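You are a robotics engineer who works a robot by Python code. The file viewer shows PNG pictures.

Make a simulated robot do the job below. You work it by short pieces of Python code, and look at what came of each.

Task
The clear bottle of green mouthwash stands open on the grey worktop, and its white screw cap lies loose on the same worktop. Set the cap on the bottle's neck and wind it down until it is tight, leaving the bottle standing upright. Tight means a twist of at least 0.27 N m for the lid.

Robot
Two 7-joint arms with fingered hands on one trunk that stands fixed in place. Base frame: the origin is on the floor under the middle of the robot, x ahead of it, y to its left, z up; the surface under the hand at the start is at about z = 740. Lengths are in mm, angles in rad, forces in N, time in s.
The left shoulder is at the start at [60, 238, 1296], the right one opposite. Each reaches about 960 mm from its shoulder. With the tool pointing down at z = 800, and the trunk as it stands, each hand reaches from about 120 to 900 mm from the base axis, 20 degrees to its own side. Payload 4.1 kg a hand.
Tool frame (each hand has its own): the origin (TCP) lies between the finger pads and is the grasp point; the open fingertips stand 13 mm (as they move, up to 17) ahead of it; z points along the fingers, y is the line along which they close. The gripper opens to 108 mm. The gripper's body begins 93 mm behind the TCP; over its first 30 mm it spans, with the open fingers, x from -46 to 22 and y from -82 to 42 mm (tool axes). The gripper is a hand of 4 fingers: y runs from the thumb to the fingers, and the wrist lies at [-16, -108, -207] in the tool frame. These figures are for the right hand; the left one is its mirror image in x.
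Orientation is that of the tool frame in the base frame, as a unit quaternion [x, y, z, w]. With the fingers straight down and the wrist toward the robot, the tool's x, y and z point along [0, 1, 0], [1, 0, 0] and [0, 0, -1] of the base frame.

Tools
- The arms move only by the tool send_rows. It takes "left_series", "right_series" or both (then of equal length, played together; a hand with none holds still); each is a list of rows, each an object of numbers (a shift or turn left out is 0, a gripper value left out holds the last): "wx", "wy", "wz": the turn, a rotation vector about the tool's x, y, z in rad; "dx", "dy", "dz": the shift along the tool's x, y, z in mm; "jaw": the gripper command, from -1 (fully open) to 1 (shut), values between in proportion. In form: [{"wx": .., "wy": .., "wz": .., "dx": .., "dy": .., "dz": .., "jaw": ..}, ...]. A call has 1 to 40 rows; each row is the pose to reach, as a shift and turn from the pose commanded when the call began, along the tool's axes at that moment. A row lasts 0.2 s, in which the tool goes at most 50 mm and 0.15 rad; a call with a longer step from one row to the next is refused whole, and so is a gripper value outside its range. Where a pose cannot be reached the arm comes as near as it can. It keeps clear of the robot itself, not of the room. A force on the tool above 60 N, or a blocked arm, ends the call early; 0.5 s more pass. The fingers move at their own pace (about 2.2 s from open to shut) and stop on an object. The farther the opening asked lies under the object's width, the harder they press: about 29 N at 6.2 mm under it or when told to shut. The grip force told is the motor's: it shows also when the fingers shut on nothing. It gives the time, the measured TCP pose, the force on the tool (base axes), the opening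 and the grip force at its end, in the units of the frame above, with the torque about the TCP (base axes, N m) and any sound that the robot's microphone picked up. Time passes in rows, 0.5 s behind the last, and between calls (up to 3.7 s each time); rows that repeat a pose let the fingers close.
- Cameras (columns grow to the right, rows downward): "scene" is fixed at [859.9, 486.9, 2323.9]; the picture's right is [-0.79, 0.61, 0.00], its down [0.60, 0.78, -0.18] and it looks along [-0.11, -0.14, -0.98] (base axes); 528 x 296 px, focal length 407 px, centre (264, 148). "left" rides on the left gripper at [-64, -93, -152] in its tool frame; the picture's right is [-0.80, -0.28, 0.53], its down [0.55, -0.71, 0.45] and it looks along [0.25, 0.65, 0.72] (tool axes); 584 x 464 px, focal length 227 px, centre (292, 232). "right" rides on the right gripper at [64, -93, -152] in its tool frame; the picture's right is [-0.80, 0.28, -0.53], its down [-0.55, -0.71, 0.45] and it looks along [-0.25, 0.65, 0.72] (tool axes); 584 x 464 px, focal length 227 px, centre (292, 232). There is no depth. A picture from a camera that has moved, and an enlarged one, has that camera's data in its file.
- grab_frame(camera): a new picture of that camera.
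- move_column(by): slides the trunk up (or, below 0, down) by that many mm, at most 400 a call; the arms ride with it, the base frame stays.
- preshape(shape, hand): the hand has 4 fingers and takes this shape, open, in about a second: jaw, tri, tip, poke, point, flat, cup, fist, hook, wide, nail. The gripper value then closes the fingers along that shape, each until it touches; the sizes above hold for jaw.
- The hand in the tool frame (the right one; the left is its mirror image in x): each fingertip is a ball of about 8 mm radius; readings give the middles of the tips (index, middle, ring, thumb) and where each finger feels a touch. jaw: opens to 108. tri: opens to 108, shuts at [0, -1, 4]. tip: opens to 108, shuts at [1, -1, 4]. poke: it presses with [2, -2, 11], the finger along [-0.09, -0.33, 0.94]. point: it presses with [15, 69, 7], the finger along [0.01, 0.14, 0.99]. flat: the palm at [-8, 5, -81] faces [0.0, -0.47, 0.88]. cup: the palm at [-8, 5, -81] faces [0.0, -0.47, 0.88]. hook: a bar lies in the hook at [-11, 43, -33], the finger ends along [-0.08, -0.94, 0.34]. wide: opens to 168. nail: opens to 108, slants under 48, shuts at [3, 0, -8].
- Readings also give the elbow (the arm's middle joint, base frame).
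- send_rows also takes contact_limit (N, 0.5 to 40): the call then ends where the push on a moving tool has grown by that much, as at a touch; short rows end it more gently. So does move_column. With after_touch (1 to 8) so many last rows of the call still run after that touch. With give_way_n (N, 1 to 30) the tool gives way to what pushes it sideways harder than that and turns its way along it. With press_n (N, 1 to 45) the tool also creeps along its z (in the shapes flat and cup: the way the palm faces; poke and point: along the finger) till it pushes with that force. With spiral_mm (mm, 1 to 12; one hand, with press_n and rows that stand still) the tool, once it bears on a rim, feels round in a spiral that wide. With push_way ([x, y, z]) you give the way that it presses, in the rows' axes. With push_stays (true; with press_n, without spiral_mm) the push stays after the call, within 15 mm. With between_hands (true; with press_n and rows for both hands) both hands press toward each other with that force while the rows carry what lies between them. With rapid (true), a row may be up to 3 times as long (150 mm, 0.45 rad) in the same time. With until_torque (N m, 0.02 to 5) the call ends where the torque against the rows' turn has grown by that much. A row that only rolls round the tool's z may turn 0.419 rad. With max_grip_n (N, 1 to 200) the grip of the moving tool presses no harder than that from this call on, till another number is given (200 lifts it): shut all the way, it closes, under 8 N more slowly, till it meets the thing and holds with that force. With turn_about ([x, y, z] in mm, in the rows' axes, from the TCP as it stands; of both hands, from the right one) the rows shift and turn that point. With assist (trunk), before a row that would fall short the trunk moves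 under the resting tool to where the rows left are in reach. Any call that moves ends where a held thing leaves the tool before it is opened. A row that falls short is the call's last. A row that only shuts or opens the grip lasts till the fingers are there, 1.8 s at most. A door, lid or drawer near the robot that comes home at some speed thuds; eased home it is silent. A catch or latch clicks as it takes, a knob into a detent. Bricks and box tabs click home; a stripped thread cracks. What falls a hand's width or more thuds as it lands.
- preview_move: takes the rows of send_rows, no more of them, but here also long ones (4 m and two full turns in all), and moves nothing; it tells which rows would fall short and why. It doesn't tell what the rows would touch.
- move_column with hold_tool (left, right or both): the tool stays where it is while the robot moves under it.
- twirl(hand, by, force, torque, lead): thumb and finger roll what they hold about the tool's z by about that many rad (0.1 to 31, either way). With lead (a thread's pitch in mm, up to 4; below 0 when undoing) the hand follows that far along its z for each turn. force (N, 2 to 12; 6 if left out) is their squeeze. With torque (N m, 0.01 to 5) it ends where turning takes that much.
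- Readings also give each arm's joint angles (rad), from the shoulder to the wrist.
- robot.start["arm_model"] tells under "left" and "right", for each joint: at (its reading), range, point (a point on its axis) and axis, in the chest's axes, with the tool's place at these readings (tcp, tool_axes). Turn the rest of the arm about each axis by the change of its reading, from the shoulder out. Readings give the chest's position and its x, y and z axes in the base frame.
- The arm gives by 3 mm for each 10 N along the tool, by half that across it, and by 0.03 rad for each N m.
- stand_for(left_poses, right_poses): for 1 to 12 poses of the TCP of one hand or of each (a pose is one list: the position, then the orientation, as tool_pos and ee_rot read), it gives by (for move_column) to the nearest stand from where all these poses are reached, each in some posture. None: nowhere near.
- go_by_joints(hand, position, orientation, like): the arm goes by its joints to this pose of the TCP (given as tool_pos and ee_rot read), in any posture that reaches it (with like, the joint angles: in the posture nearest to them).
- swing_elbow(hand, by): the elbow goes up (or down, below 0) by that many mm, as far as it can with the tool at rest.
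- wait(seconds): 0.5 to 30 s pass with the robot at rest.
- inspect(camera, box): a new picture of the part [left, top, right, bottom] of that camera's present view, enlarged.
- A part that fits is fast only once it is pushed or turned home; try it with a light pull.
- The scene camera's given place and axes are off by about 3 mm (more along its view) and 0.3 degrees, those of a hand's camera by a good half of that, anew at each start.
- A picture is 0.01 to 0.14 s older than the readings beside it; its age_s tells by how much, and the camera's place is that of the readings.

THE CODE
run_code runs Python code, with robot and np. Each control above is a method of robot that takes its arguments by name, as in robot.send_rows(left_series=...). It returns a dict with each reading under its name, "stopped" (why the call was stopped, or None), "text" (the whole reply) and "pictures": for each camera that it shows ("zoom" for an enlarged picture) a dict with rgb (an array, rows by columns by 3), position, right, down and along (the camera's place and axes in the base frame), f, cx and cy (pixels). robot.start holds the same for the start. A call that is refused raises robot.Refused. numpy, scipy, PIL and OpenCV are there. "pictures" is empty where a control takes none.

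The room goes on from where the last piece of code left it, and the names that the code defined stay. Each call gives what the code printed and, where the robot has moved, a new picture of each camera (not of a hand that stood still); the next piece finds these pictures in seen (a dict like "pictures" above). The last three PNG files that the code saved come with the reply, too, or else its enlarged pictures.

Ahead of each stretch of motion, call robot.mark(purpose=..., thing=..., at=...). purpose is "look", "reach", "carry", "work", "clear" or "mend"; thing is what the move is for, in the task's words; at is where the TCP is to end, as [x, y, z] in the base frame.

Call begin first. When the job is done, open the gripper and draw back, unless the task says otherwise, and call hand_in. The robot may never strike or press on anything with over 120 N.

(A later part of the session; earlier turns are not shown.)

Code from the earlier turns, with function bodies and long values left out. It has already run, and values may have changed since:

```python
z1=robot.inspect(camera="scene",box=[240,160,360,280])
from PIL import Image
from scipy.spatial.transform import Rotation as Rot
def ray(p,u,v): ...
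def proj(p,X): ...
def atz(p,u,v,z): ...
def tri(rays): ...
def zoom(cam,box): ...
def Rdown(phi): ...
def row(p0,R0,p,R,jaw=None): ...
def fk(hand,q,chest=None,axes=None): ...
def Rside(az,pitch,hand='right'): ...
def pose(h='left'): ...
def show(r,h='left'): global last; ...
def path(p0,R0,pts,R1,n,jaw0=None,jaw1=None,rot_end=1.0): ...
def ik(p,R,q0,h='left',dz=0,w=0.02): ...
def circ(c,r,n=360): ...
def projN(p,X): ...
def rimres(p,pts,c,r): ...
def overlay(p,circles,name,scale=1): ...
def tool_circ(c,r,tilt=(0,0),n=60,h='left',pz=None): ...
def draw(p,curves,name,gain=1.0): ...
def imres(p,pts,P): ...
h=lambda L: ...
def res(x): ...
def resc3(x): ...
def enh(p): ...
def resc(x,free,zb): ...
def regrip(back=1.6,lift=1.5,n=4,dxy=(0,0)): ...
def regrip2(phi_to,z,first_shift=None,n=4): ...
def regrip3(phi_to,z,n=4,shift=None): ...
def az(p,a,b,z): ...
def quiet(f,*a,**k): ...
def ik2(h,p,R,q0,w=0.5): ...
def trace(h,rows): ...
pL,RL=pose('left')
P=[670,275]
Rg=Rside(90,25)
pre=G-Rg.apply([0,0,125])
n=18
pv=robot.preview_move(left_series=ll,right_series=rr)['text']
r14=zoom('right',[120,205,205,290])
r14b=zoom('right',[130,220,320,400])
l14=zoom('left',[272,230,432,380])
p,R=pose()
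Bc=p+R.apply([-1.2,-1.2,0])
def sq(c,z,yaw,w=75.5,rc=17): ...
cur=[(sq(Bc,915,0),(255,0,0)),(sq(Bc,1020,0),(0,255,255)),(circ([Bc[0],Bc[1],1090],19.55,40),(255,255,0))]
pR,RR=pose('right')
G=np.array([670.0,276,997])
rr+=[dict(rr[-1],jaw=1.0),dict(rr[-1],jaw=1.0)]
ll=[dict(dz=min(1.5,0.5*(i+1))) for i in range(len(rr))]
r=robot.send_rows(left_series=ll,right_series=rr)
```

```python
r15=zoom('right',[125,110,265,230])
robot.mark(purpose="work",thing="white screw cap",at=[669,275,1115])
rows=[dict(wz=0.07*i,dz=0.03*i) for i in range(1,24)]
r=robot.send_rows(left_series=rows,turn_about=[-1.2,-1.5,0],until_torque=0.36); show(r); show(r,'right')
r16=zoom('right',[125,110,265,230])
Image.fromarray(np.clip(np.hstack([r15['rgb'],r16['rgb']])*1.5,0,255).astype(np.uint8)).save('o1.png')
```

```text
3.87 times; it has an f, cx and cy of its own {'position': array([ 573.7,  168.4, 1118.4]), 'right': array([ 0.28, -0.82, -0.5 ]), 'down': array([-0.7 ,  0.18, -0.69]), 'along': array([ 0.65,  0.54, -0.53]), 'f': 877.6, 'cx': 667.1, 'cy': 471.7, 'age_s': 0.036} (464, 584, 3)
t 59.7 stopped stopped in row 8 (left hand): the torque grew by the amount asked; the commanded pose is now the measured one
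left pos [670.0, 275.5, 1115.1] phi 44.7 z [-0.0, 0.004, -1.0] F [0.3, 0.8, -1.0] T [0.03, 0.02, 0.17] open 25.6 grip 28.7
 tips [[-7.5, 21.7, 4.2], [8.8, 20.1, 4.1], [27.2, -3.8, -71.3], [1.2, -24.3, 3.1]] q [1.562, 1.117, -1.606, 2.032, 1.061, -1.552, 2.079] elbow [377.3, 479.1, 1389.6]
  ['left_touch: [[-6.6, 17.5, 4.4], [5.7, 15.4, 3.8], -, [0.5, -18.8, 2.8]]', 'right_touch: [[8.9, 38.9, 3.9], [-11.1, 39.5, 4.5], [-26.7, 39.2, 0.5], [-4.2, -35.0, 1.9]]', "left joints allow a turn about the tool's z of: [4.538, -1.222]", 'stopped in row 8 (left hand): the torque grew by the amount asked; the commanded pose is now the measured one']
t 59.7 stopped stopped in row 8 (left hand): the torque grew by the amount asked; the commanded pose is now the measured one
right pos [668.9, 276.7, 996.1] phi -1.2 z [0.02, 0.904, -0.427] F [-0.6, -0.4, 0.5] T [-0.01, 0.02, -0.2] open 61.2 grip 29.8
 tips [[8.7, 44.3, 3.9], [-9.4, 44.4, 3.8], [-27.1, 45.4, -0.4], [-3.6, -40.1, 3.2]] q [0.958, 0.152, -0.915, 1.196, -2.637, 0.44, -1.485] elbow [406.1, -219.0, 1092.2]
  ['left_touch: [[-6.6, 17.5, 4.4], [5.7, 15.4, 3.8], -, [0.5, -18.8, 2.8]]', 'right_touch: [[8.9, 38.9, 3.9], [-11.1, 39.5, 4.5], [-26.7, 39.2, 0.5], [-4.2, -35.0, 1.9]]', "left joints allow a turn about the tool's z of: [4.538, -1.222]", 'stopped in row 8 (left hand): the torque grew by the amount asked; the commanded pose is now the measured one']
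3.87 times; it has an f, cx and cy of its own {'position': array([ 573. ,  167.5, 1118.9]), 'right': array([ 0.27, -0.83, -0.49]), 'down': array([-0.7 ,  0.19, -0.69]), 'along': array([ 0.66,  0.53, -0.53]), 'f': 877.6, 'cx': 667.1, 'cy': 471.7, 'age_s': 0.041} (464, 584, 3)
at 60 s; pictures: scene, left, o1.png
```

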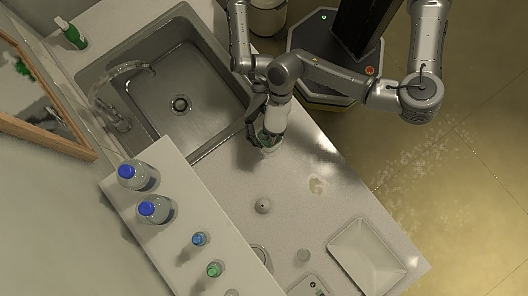

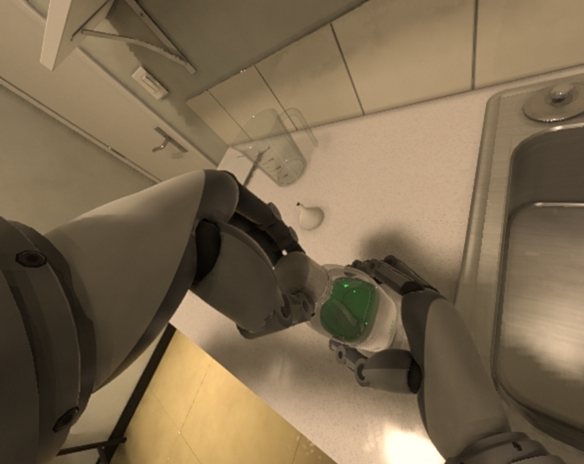

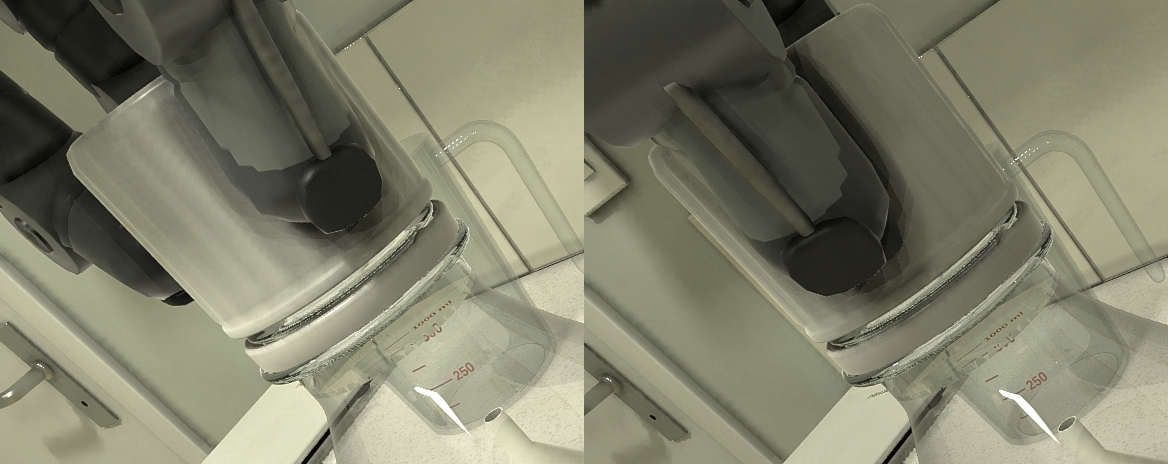

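```python
rows=[dict(wz=0.035*i) for i in range(1,5)]+[dict(wz=0.14)]*2
r=robot.send_rows(left_series=rows,turn_about=[-1.2,-1.5,0],until_torque=0.32); show(r); show(r,'right')
r17=zoom('right',[125,110,265,230])
Image.fromarray(np.clip(np.hstack([r16['rgb'],r17['rgb']])*1.5,0,255).astype(np.uint8)).save('o1.png')
```

```text
t 62.6 stopped None
left pos [670.3, 276.4, 1115.1] phi 37.0 z [0.004, 0.003, -1.0] F [0.8, -0.6, 0.8] T [0.07, -0.03, 0.49] open 25.1 grip 28.9
 tips [[-9.0, 21.7, 3.4], [8.8, 20.1, 4.1], [27.2, -3.8, -71.3], [1.0, -23.3, 3.2]] q [1.546, 1.154, -1.604, 2.059, 1.007, -1.473, 1.969] elbow [367.8, 489.9, 1392.4]
  ['left_mean force: [0.38, 0.6, 0.33]', 'left_touch: [[-8.7, 18.5, 3.7], [6.8, 16.0, 5.2], -, [0.2, -18.3, 2.3]]', 'right_mean force: [-0.45, -0.06, 0.22]', 'right_touch: [[8.4, 38.7, 3.7], [-9.2, 39.3, 3.6], [-26.9, 38.8, 1.3], [-3.9, -35.5, 2.3]]', "left joints allow a turn about the tool's z of: [4.363, -1.396]"]
t 62.6 stopped None
right pos [670.3, 276.1, 995.7] phi -1.6 z [0.025, 0.904, -0.427] F [-1.1, -0.4, 0.0] T [0.01, 0.05, -0.42] open 61.0 grip 29.0
 tips [[8.7, 44.3, 3.9], [-9.4, 44.4, 3.8], [-27.1, 45.4, -0.4], [-3.6, -40.1, 3.2]] q [0.953, 0.148, -0.906, 1.199, -2.651, 0.45, -1.482] elbow [401.7, -212.4, 1088.7]
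  ['left_mean force: [0.38, 0.6, 0.33]', 'left_touch: [[-8.7, 18.5, 3.7], [6.8, 16.0, 5.2], -, [0.2, -18.3, 2.3]]', 'right_mean force: [-0.45, -0.06, 0.22]', 'right_touch: [[8.4, 38.7, 3.7], [-9.2, 39.3, 3.6], [-26.9, 38.8, 1.3], [-3.9, -35.5, 2.3]]', "left joints allow a turn about the tool's z of: [4.363, -1.396]"]
3.87 times; it has an f, cx and cy of its own {'position': array([ 572.5,  168.7, 1118.7]), 'right': array([ 0.26, -0.83, -0.49]), 'down': array([-0.7 ,  0.19, -0.69]), 'along': array([ 0.67,  0.52, -0.53]), 'f': 877.6, 'cx': 667.1, 'cy': 471.7, 'age_s': 0.022} (464, 584, 3)
at 63 s; pictures: scene, left, o1.png
```

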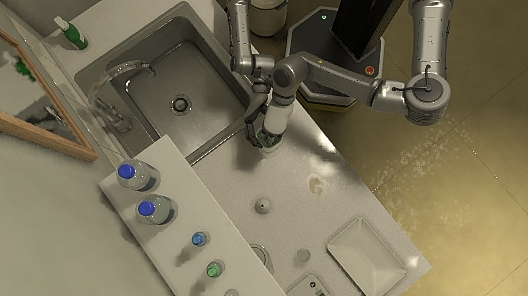

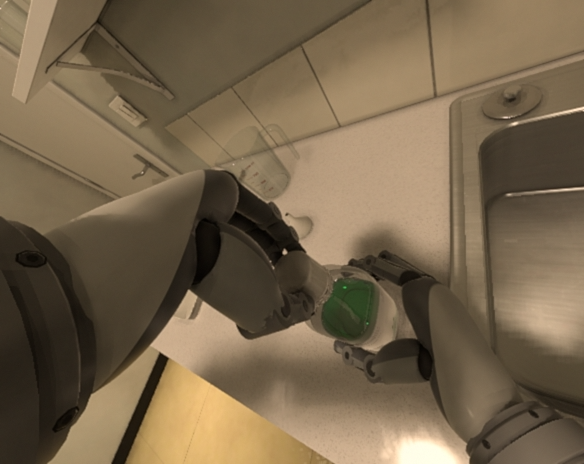

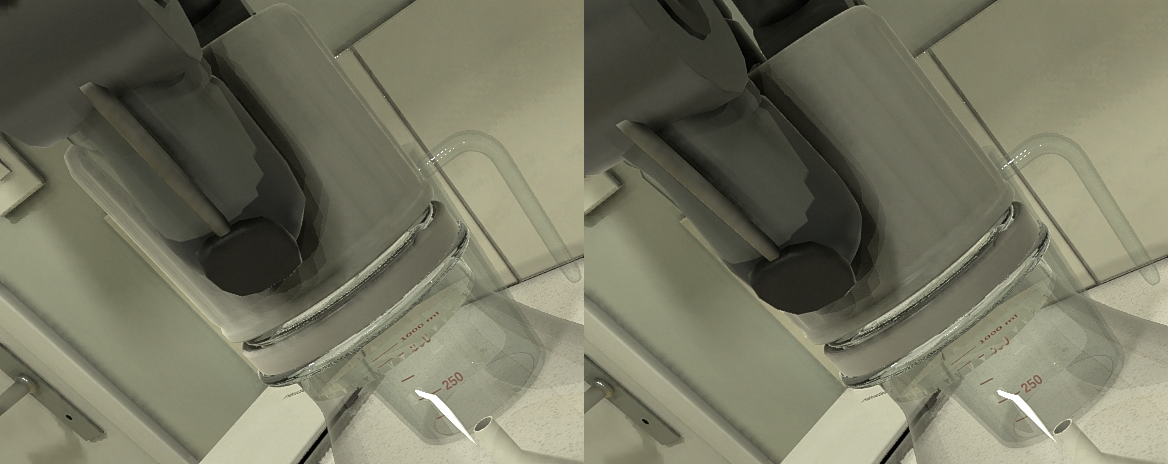

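```python
robot.mark(purpose="clear",thing="bottle of mouthwash",at=[670,185,1040])
r=robot.send_rows(right_series=[dict(jaw=-1.0),dict(dz=-12),dict(dz=-38),dict(dz=-70),dict(dz=-95),dict(dz=-105)],left_series=[dict(dz=0),dict(dz=0),dict(dz=-2),dict(dz=-6),dict(dz=-12),dict(dz=-17)]); show(r); show(r,'right')
pL,RL=pose('left')
Rb=Rdown(72); Tb=np.array([805.9,544.5,1124])-Rb.apply([-1.2,-1.2,0])
ll=path(pL,RL,[[675,340,1138],[692,440,1139],[722,512,1138],[765,542,1135],Tb],Rb,18,rot_end=0.9)
pv=robot.preview_move(left_series=ll+[row(pL,RL,Tb-[0,0,12],Rb),row(pL,RL,Tb+[-10,-10,50],Rb)])['text'];print(pv)
if pv.startswith('every row') and r['left_contact_force'][2]<-2.5 and r['right_opening']>100:
    robot.mark(purpose="carry",thing="bottle of mouthwash",at=[805,546,1115])
    r=robot.send_rows(left_series=ll); show(r)
```

```text
t 65.9 stopped None
left pos [672.4, 275.4, 1130.3] phi 36.3 z [0.005, 0.002, -1.0] F [0.4, 0.0, -3.1] T [0.06, -0.01, 0.03] open 24.4 grip 28.9
 tips [[-10.8, 20.7, 3.7], [9.3, 18.8, 4.0], [27.2, -3.8, -71.3], [1.0, -23.3, 3.2]] q [1.566, 1.168, -1.587, 2.059, 1.033, -1.477, 1.936] elbow [361.4, 492.7, 1396.3]
  ['left_touch: [[-9.4, 17.2, 3.4], [6.0, 15.0, 5.1], -, [-0.7, -18.0, 3.2]]', "left joints allow a turn about the tool's z of: [4.363, -1.396]", "right joints allow a turn about the tool's z of: [2.618, -2.094]"]
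t 65.9 stopped None
right pos [665.5, 182.2, 1039.9] phi -0.9 z [0.015, 0.904, -0.427] F [-0.3, 0.4, 0.3] T [0.0, 0.0, -0.01] open 104.9 grip 0.1
 tips [[9.2, 58.9, 4.0], [-9.9, 60.8, 3.9], [-26.9, 62.2, 0.0], [-7.4, -60.7, 2.2]] q [0.941, 0.408, -0.913, 1.47, -2.492, 0.508, -1.494] elbow [410.1, -316.5, 1109.3]
  ['left_touch: [[-9.4, 17.2, 3.4], [6.0, 15.0, 5.1], -, [-0.7, -18.0, 3.2]]', "left joints allow a turn about the tool's z of: [4.363, -1.396]", "right joints allow a turn about the tool's z of: [2.618, -2.094]"]
max step 25.7 0.051
every row is in reach
left fingertips at the last pose, as now bent (base frame): [[810.0, 554.0, 1172.0], [791.0, 557.0, 1172.0], [767.0, 540.0, 1247.0], [786.0, 514.0, 1173.0]]
t 70.1 stopped None
left pos [805.8, 545.3, 1127.0] phi 72.3 z [-0.002, -0.002, -1.0] F [-0.2, -0.2, -4.7] T [-0.02, 0.0, 0.0] open 24.2 grip 29.4
 tips [[-10.8, 20.7, 3.7], [9.3, 18.8, 4.0], [27.2, -3.8, -71.3], [1.0, -23.3, 3.2]] q [1.492, 0.991, -1.614, 0.991, 1.203, -1.377, 1.649] elbow [402.8, 450.2, 1356.3]
  ['left_touch: [[-9.6, 16.5, 4.1], [5.4, 14.6, 3.7], -, [-0.4, -17.8, 2.6]]', "left joints allow a turn about the tool's z of: [1.571, -0.349]"]
at 70 s; pictures: scene, right, left
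```

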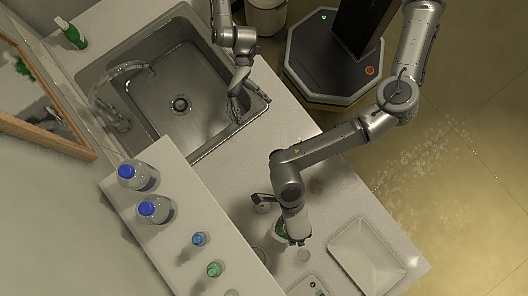

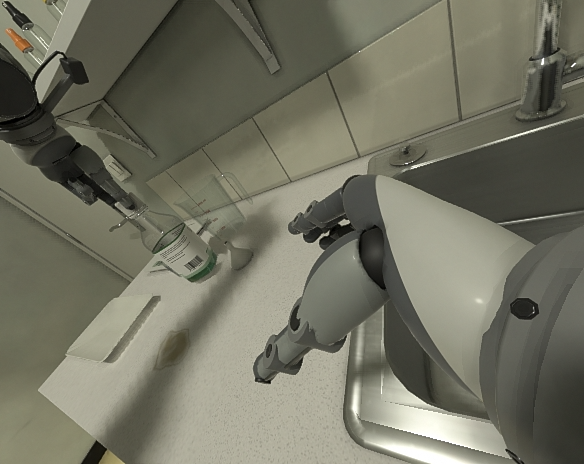

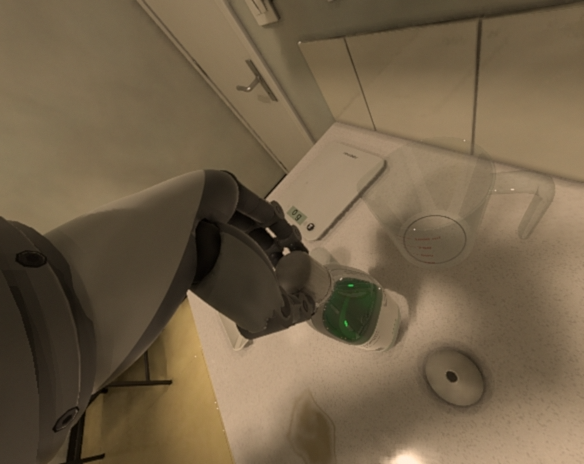

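```python
r=robot.send_rows(left_series=[dict(dz=2.0*i) for i in range(1,10)],contact_limit=5); show(r)
pL,RL=pose('left')
if pL[2]<1119:
    robot.mark(purpose="clear",thing="bottle of mouthwash",at=[690,490,1215])
    dz0=1.0 if r['left_contact_force'][2]<-2 else 0.0
    ll=[dict(dz=dz0,jaw=-0.2)]+path(pL,RL,[[803,544,1160],[770,528,1200],[690,490,1215]],Rdown(50),9,-0.2,-1.0)
    # keep the heading till the fingers are above the cap
    for k in (1,2): ll[k]['wz']=0.0; ll[k]['wx']=0.0; ll[k]['wy']=0.0
    pv=robot.preview_move(left_series=ll)['text'];print(pv)
    if pv.startswith('every row'):
        r=robot.send_rows(left_series=ll); show(r)
```

```text
t 73.5 stopped stopped in row 8 (left hand): the force on the tool changed by as much as was asked; the commanded pose now lies on the row's line, as far along as the tool got
left pos [805.5, 546.2, 1116.7] phi 72.3 z [0.002, -0.0, -1.0] F [0.2, 0.8, -3.0] T [0.0, 0.0, -0.01] open 25.0 grip 29.4
 tips [[-9.8, 21.2, 3.6], [9.3, 18.8, 4.0], [27.2, -3.8, -71.3], [1.1, -23.0, 3.2]] q [1.471, 0.988, -1.611, 0.993, 1.19, -1.367, 1.662] elbow [403.6, 451.6, 1344.9]
  ['left_touch: [[-8.9, 16.8, 4.3], [6.4, 15.4, 6.1], -, [-0.5, -19.1, 3.3]]', "left joints allow a turn about the tool's z of: [1.571, -0.349]", "stopped in row 8 (left hand): the force on the tool changed by as much as was asked; the commanded pose now lies on the row's line, as far along as the tool got"]
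max step 29.0 0.057
every row is in reach
left fingertips at the last pose, as now bent (base frame): [[709.0, 500.0, 1210.0], [693.0, 510.0, 1210.0], [665.0, 504.0, 1285.0], [672.0, 472.0, 1211.0]]
t 76.0 stopped None
left pos [688.2, 492.3, 1213.8] phi 49.8 z [0.003, 0.003, -1.0] F [-0.4, 0.1, 0.2] T [-0.02, -0.01, -0.02] open 82.7 grip 0.0
 tips [[-9.5, 49.6, 5.8], [8.8, 48.1, 5.6], [26.6, -7.0, -59.8], [5.0, -48.4, 3.5]] q [1.58, 1.433, -1.52, 1.782, 1.168, -1.431, 1.599] elbow [284.0, 550.1, 1416.1]
  ["left joints allow a turn about the tool's z of: [2.443, -1.745]"]
at 76 s; pictures: scene, left
```

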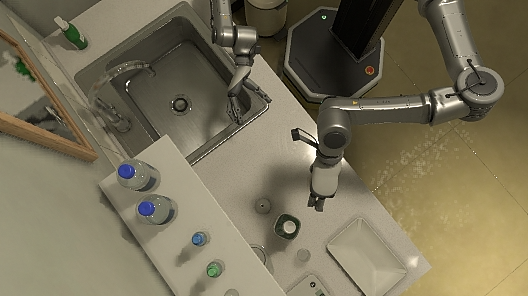

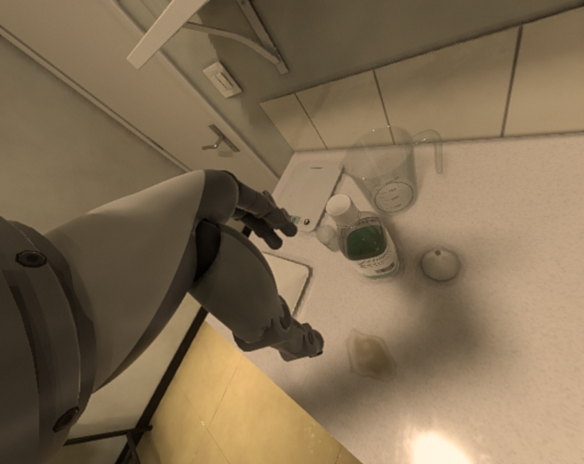

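```python
se=zoom('scene',[240,160,360,280]); le=zoom('left',[305,180,415,290]); re=zoom('right',[95,195,265,295])
Image.fromarray(np.hstack([z1['pictures']['zoom']['rgb'],se['rgb']])).save('o1.png')
draw(le,[],'o2.png',1.3); draw(re,[],'o3.png',1.4)
```

```text
2.47 times; it has an f, cx and cy of its own {'position': array([ 859.9,  486.9, 2323.9]), 'right': array([-0.79,  0.61,  0.  ]), 'down': array([ 0.6 ,  0.78, -0.18]), 'along': array([-0.11, -0.14, -0.98]), 'f': 1003.0, 'cx': 175.2, 'cy': -29.6, 'age_s': 0.039} (296, 528, 3)
4.22 times; it has an f, cx and cy of its own {'position': array([ 676.6,  379.5, 1365.2]), 'right': array([ 0.42, -0.73, -0.53]), 'down': array([-0.88, -0.18, -0.45]), 'along': array([ 0.23,  0.66, -0.72]), 'f': 957.4, 'cx': 5.2, 'cy': 219.3, 'age_s': 0.027} (464, 584, 3)
3.43 times; it has an f, cx and cy of its own {'position': array([ 569.7,   73.2, 1162.3]), 'right': array([ 0.27, -0.83, -0.49]), 'down': array([-0.7 ,  0.18, -0.69]), 'along': array([ 0.66,  0.53, -0.53]), 'f': 779.7, 'cx': 676.8, 'cy': 187.3, 'age_s': 0.042} (464, 584, 3)
at 76 s; pictures: o1.png, o2.png, o3.png
```

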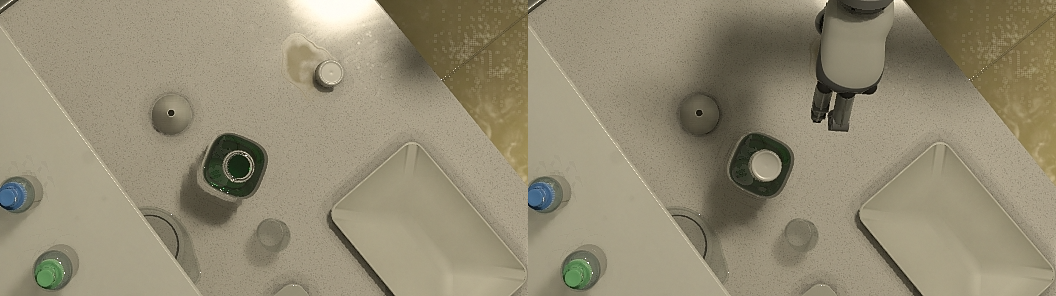

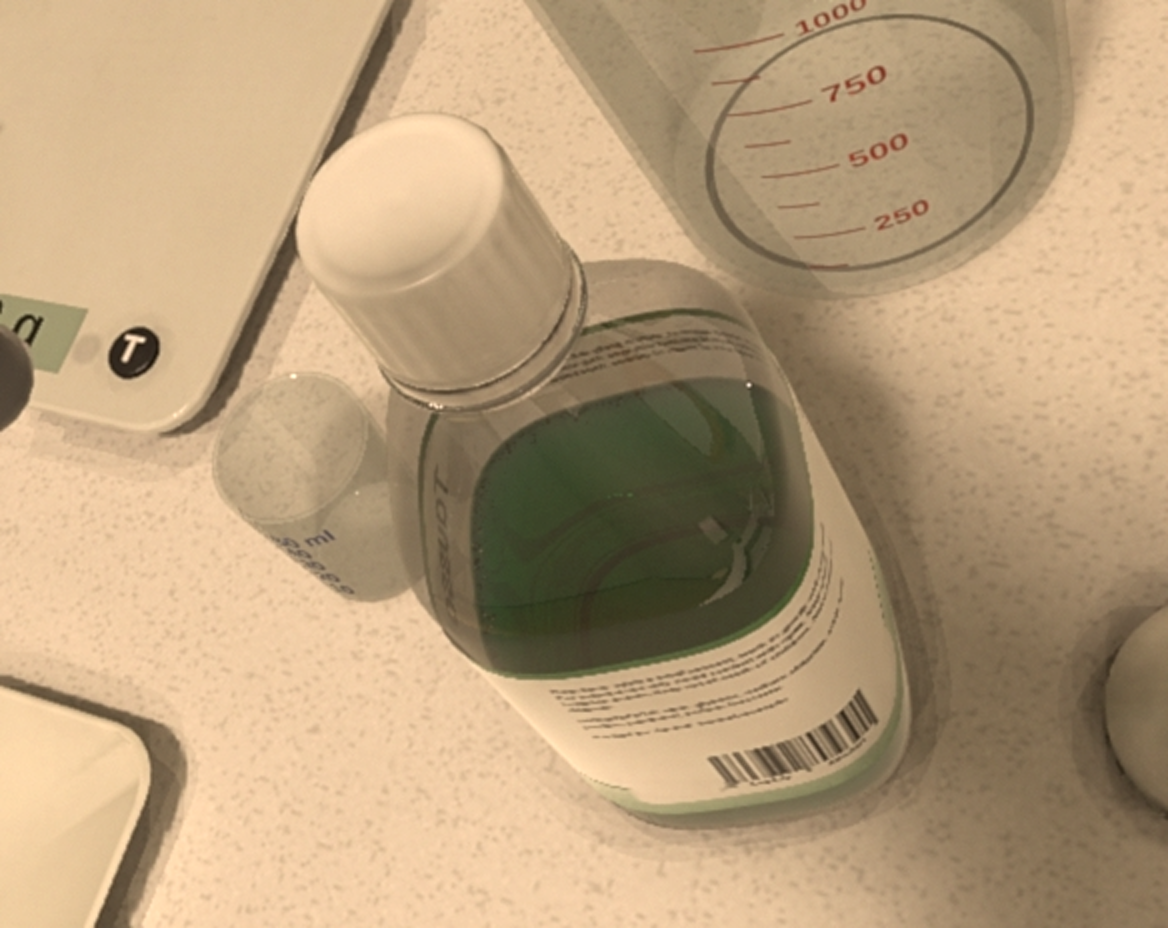

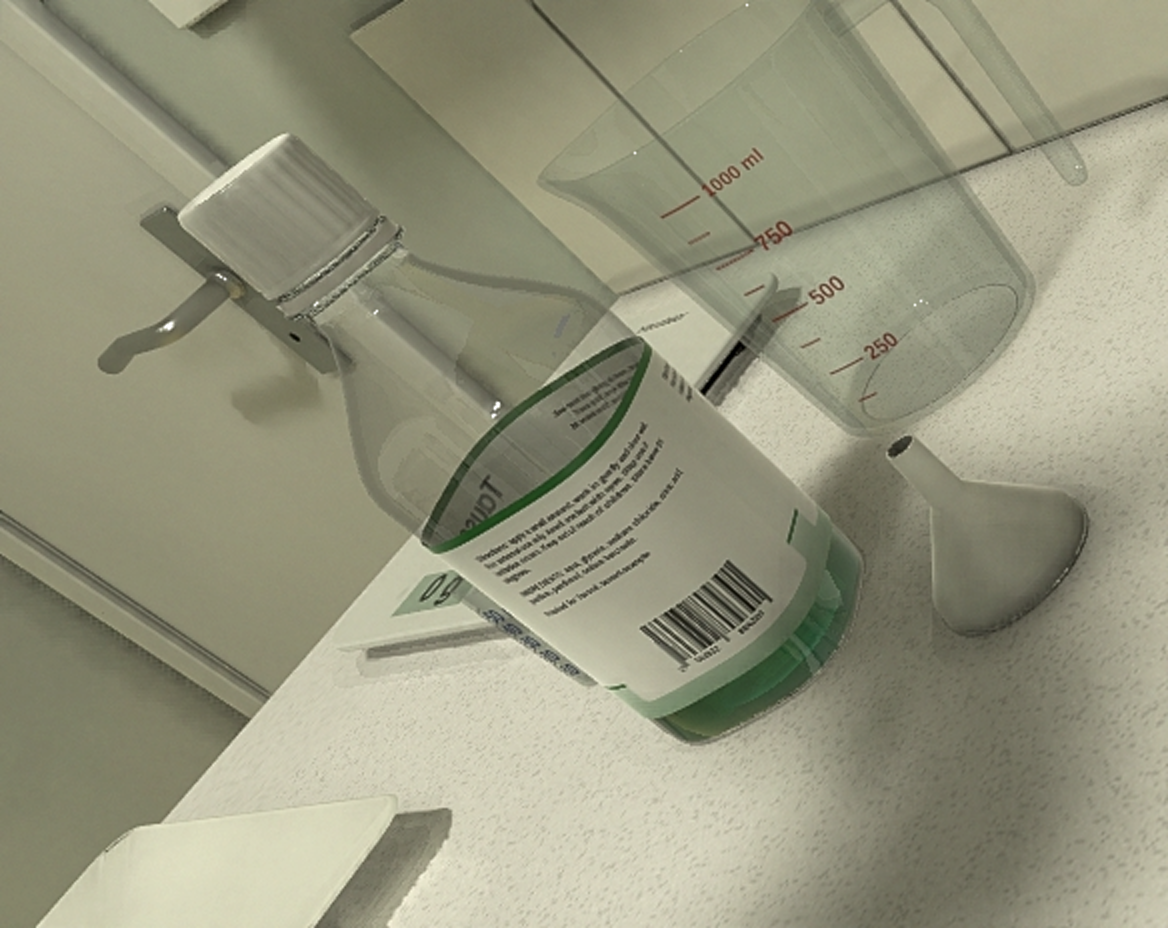

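Request:
hand_in()

```text
Handed in.
```

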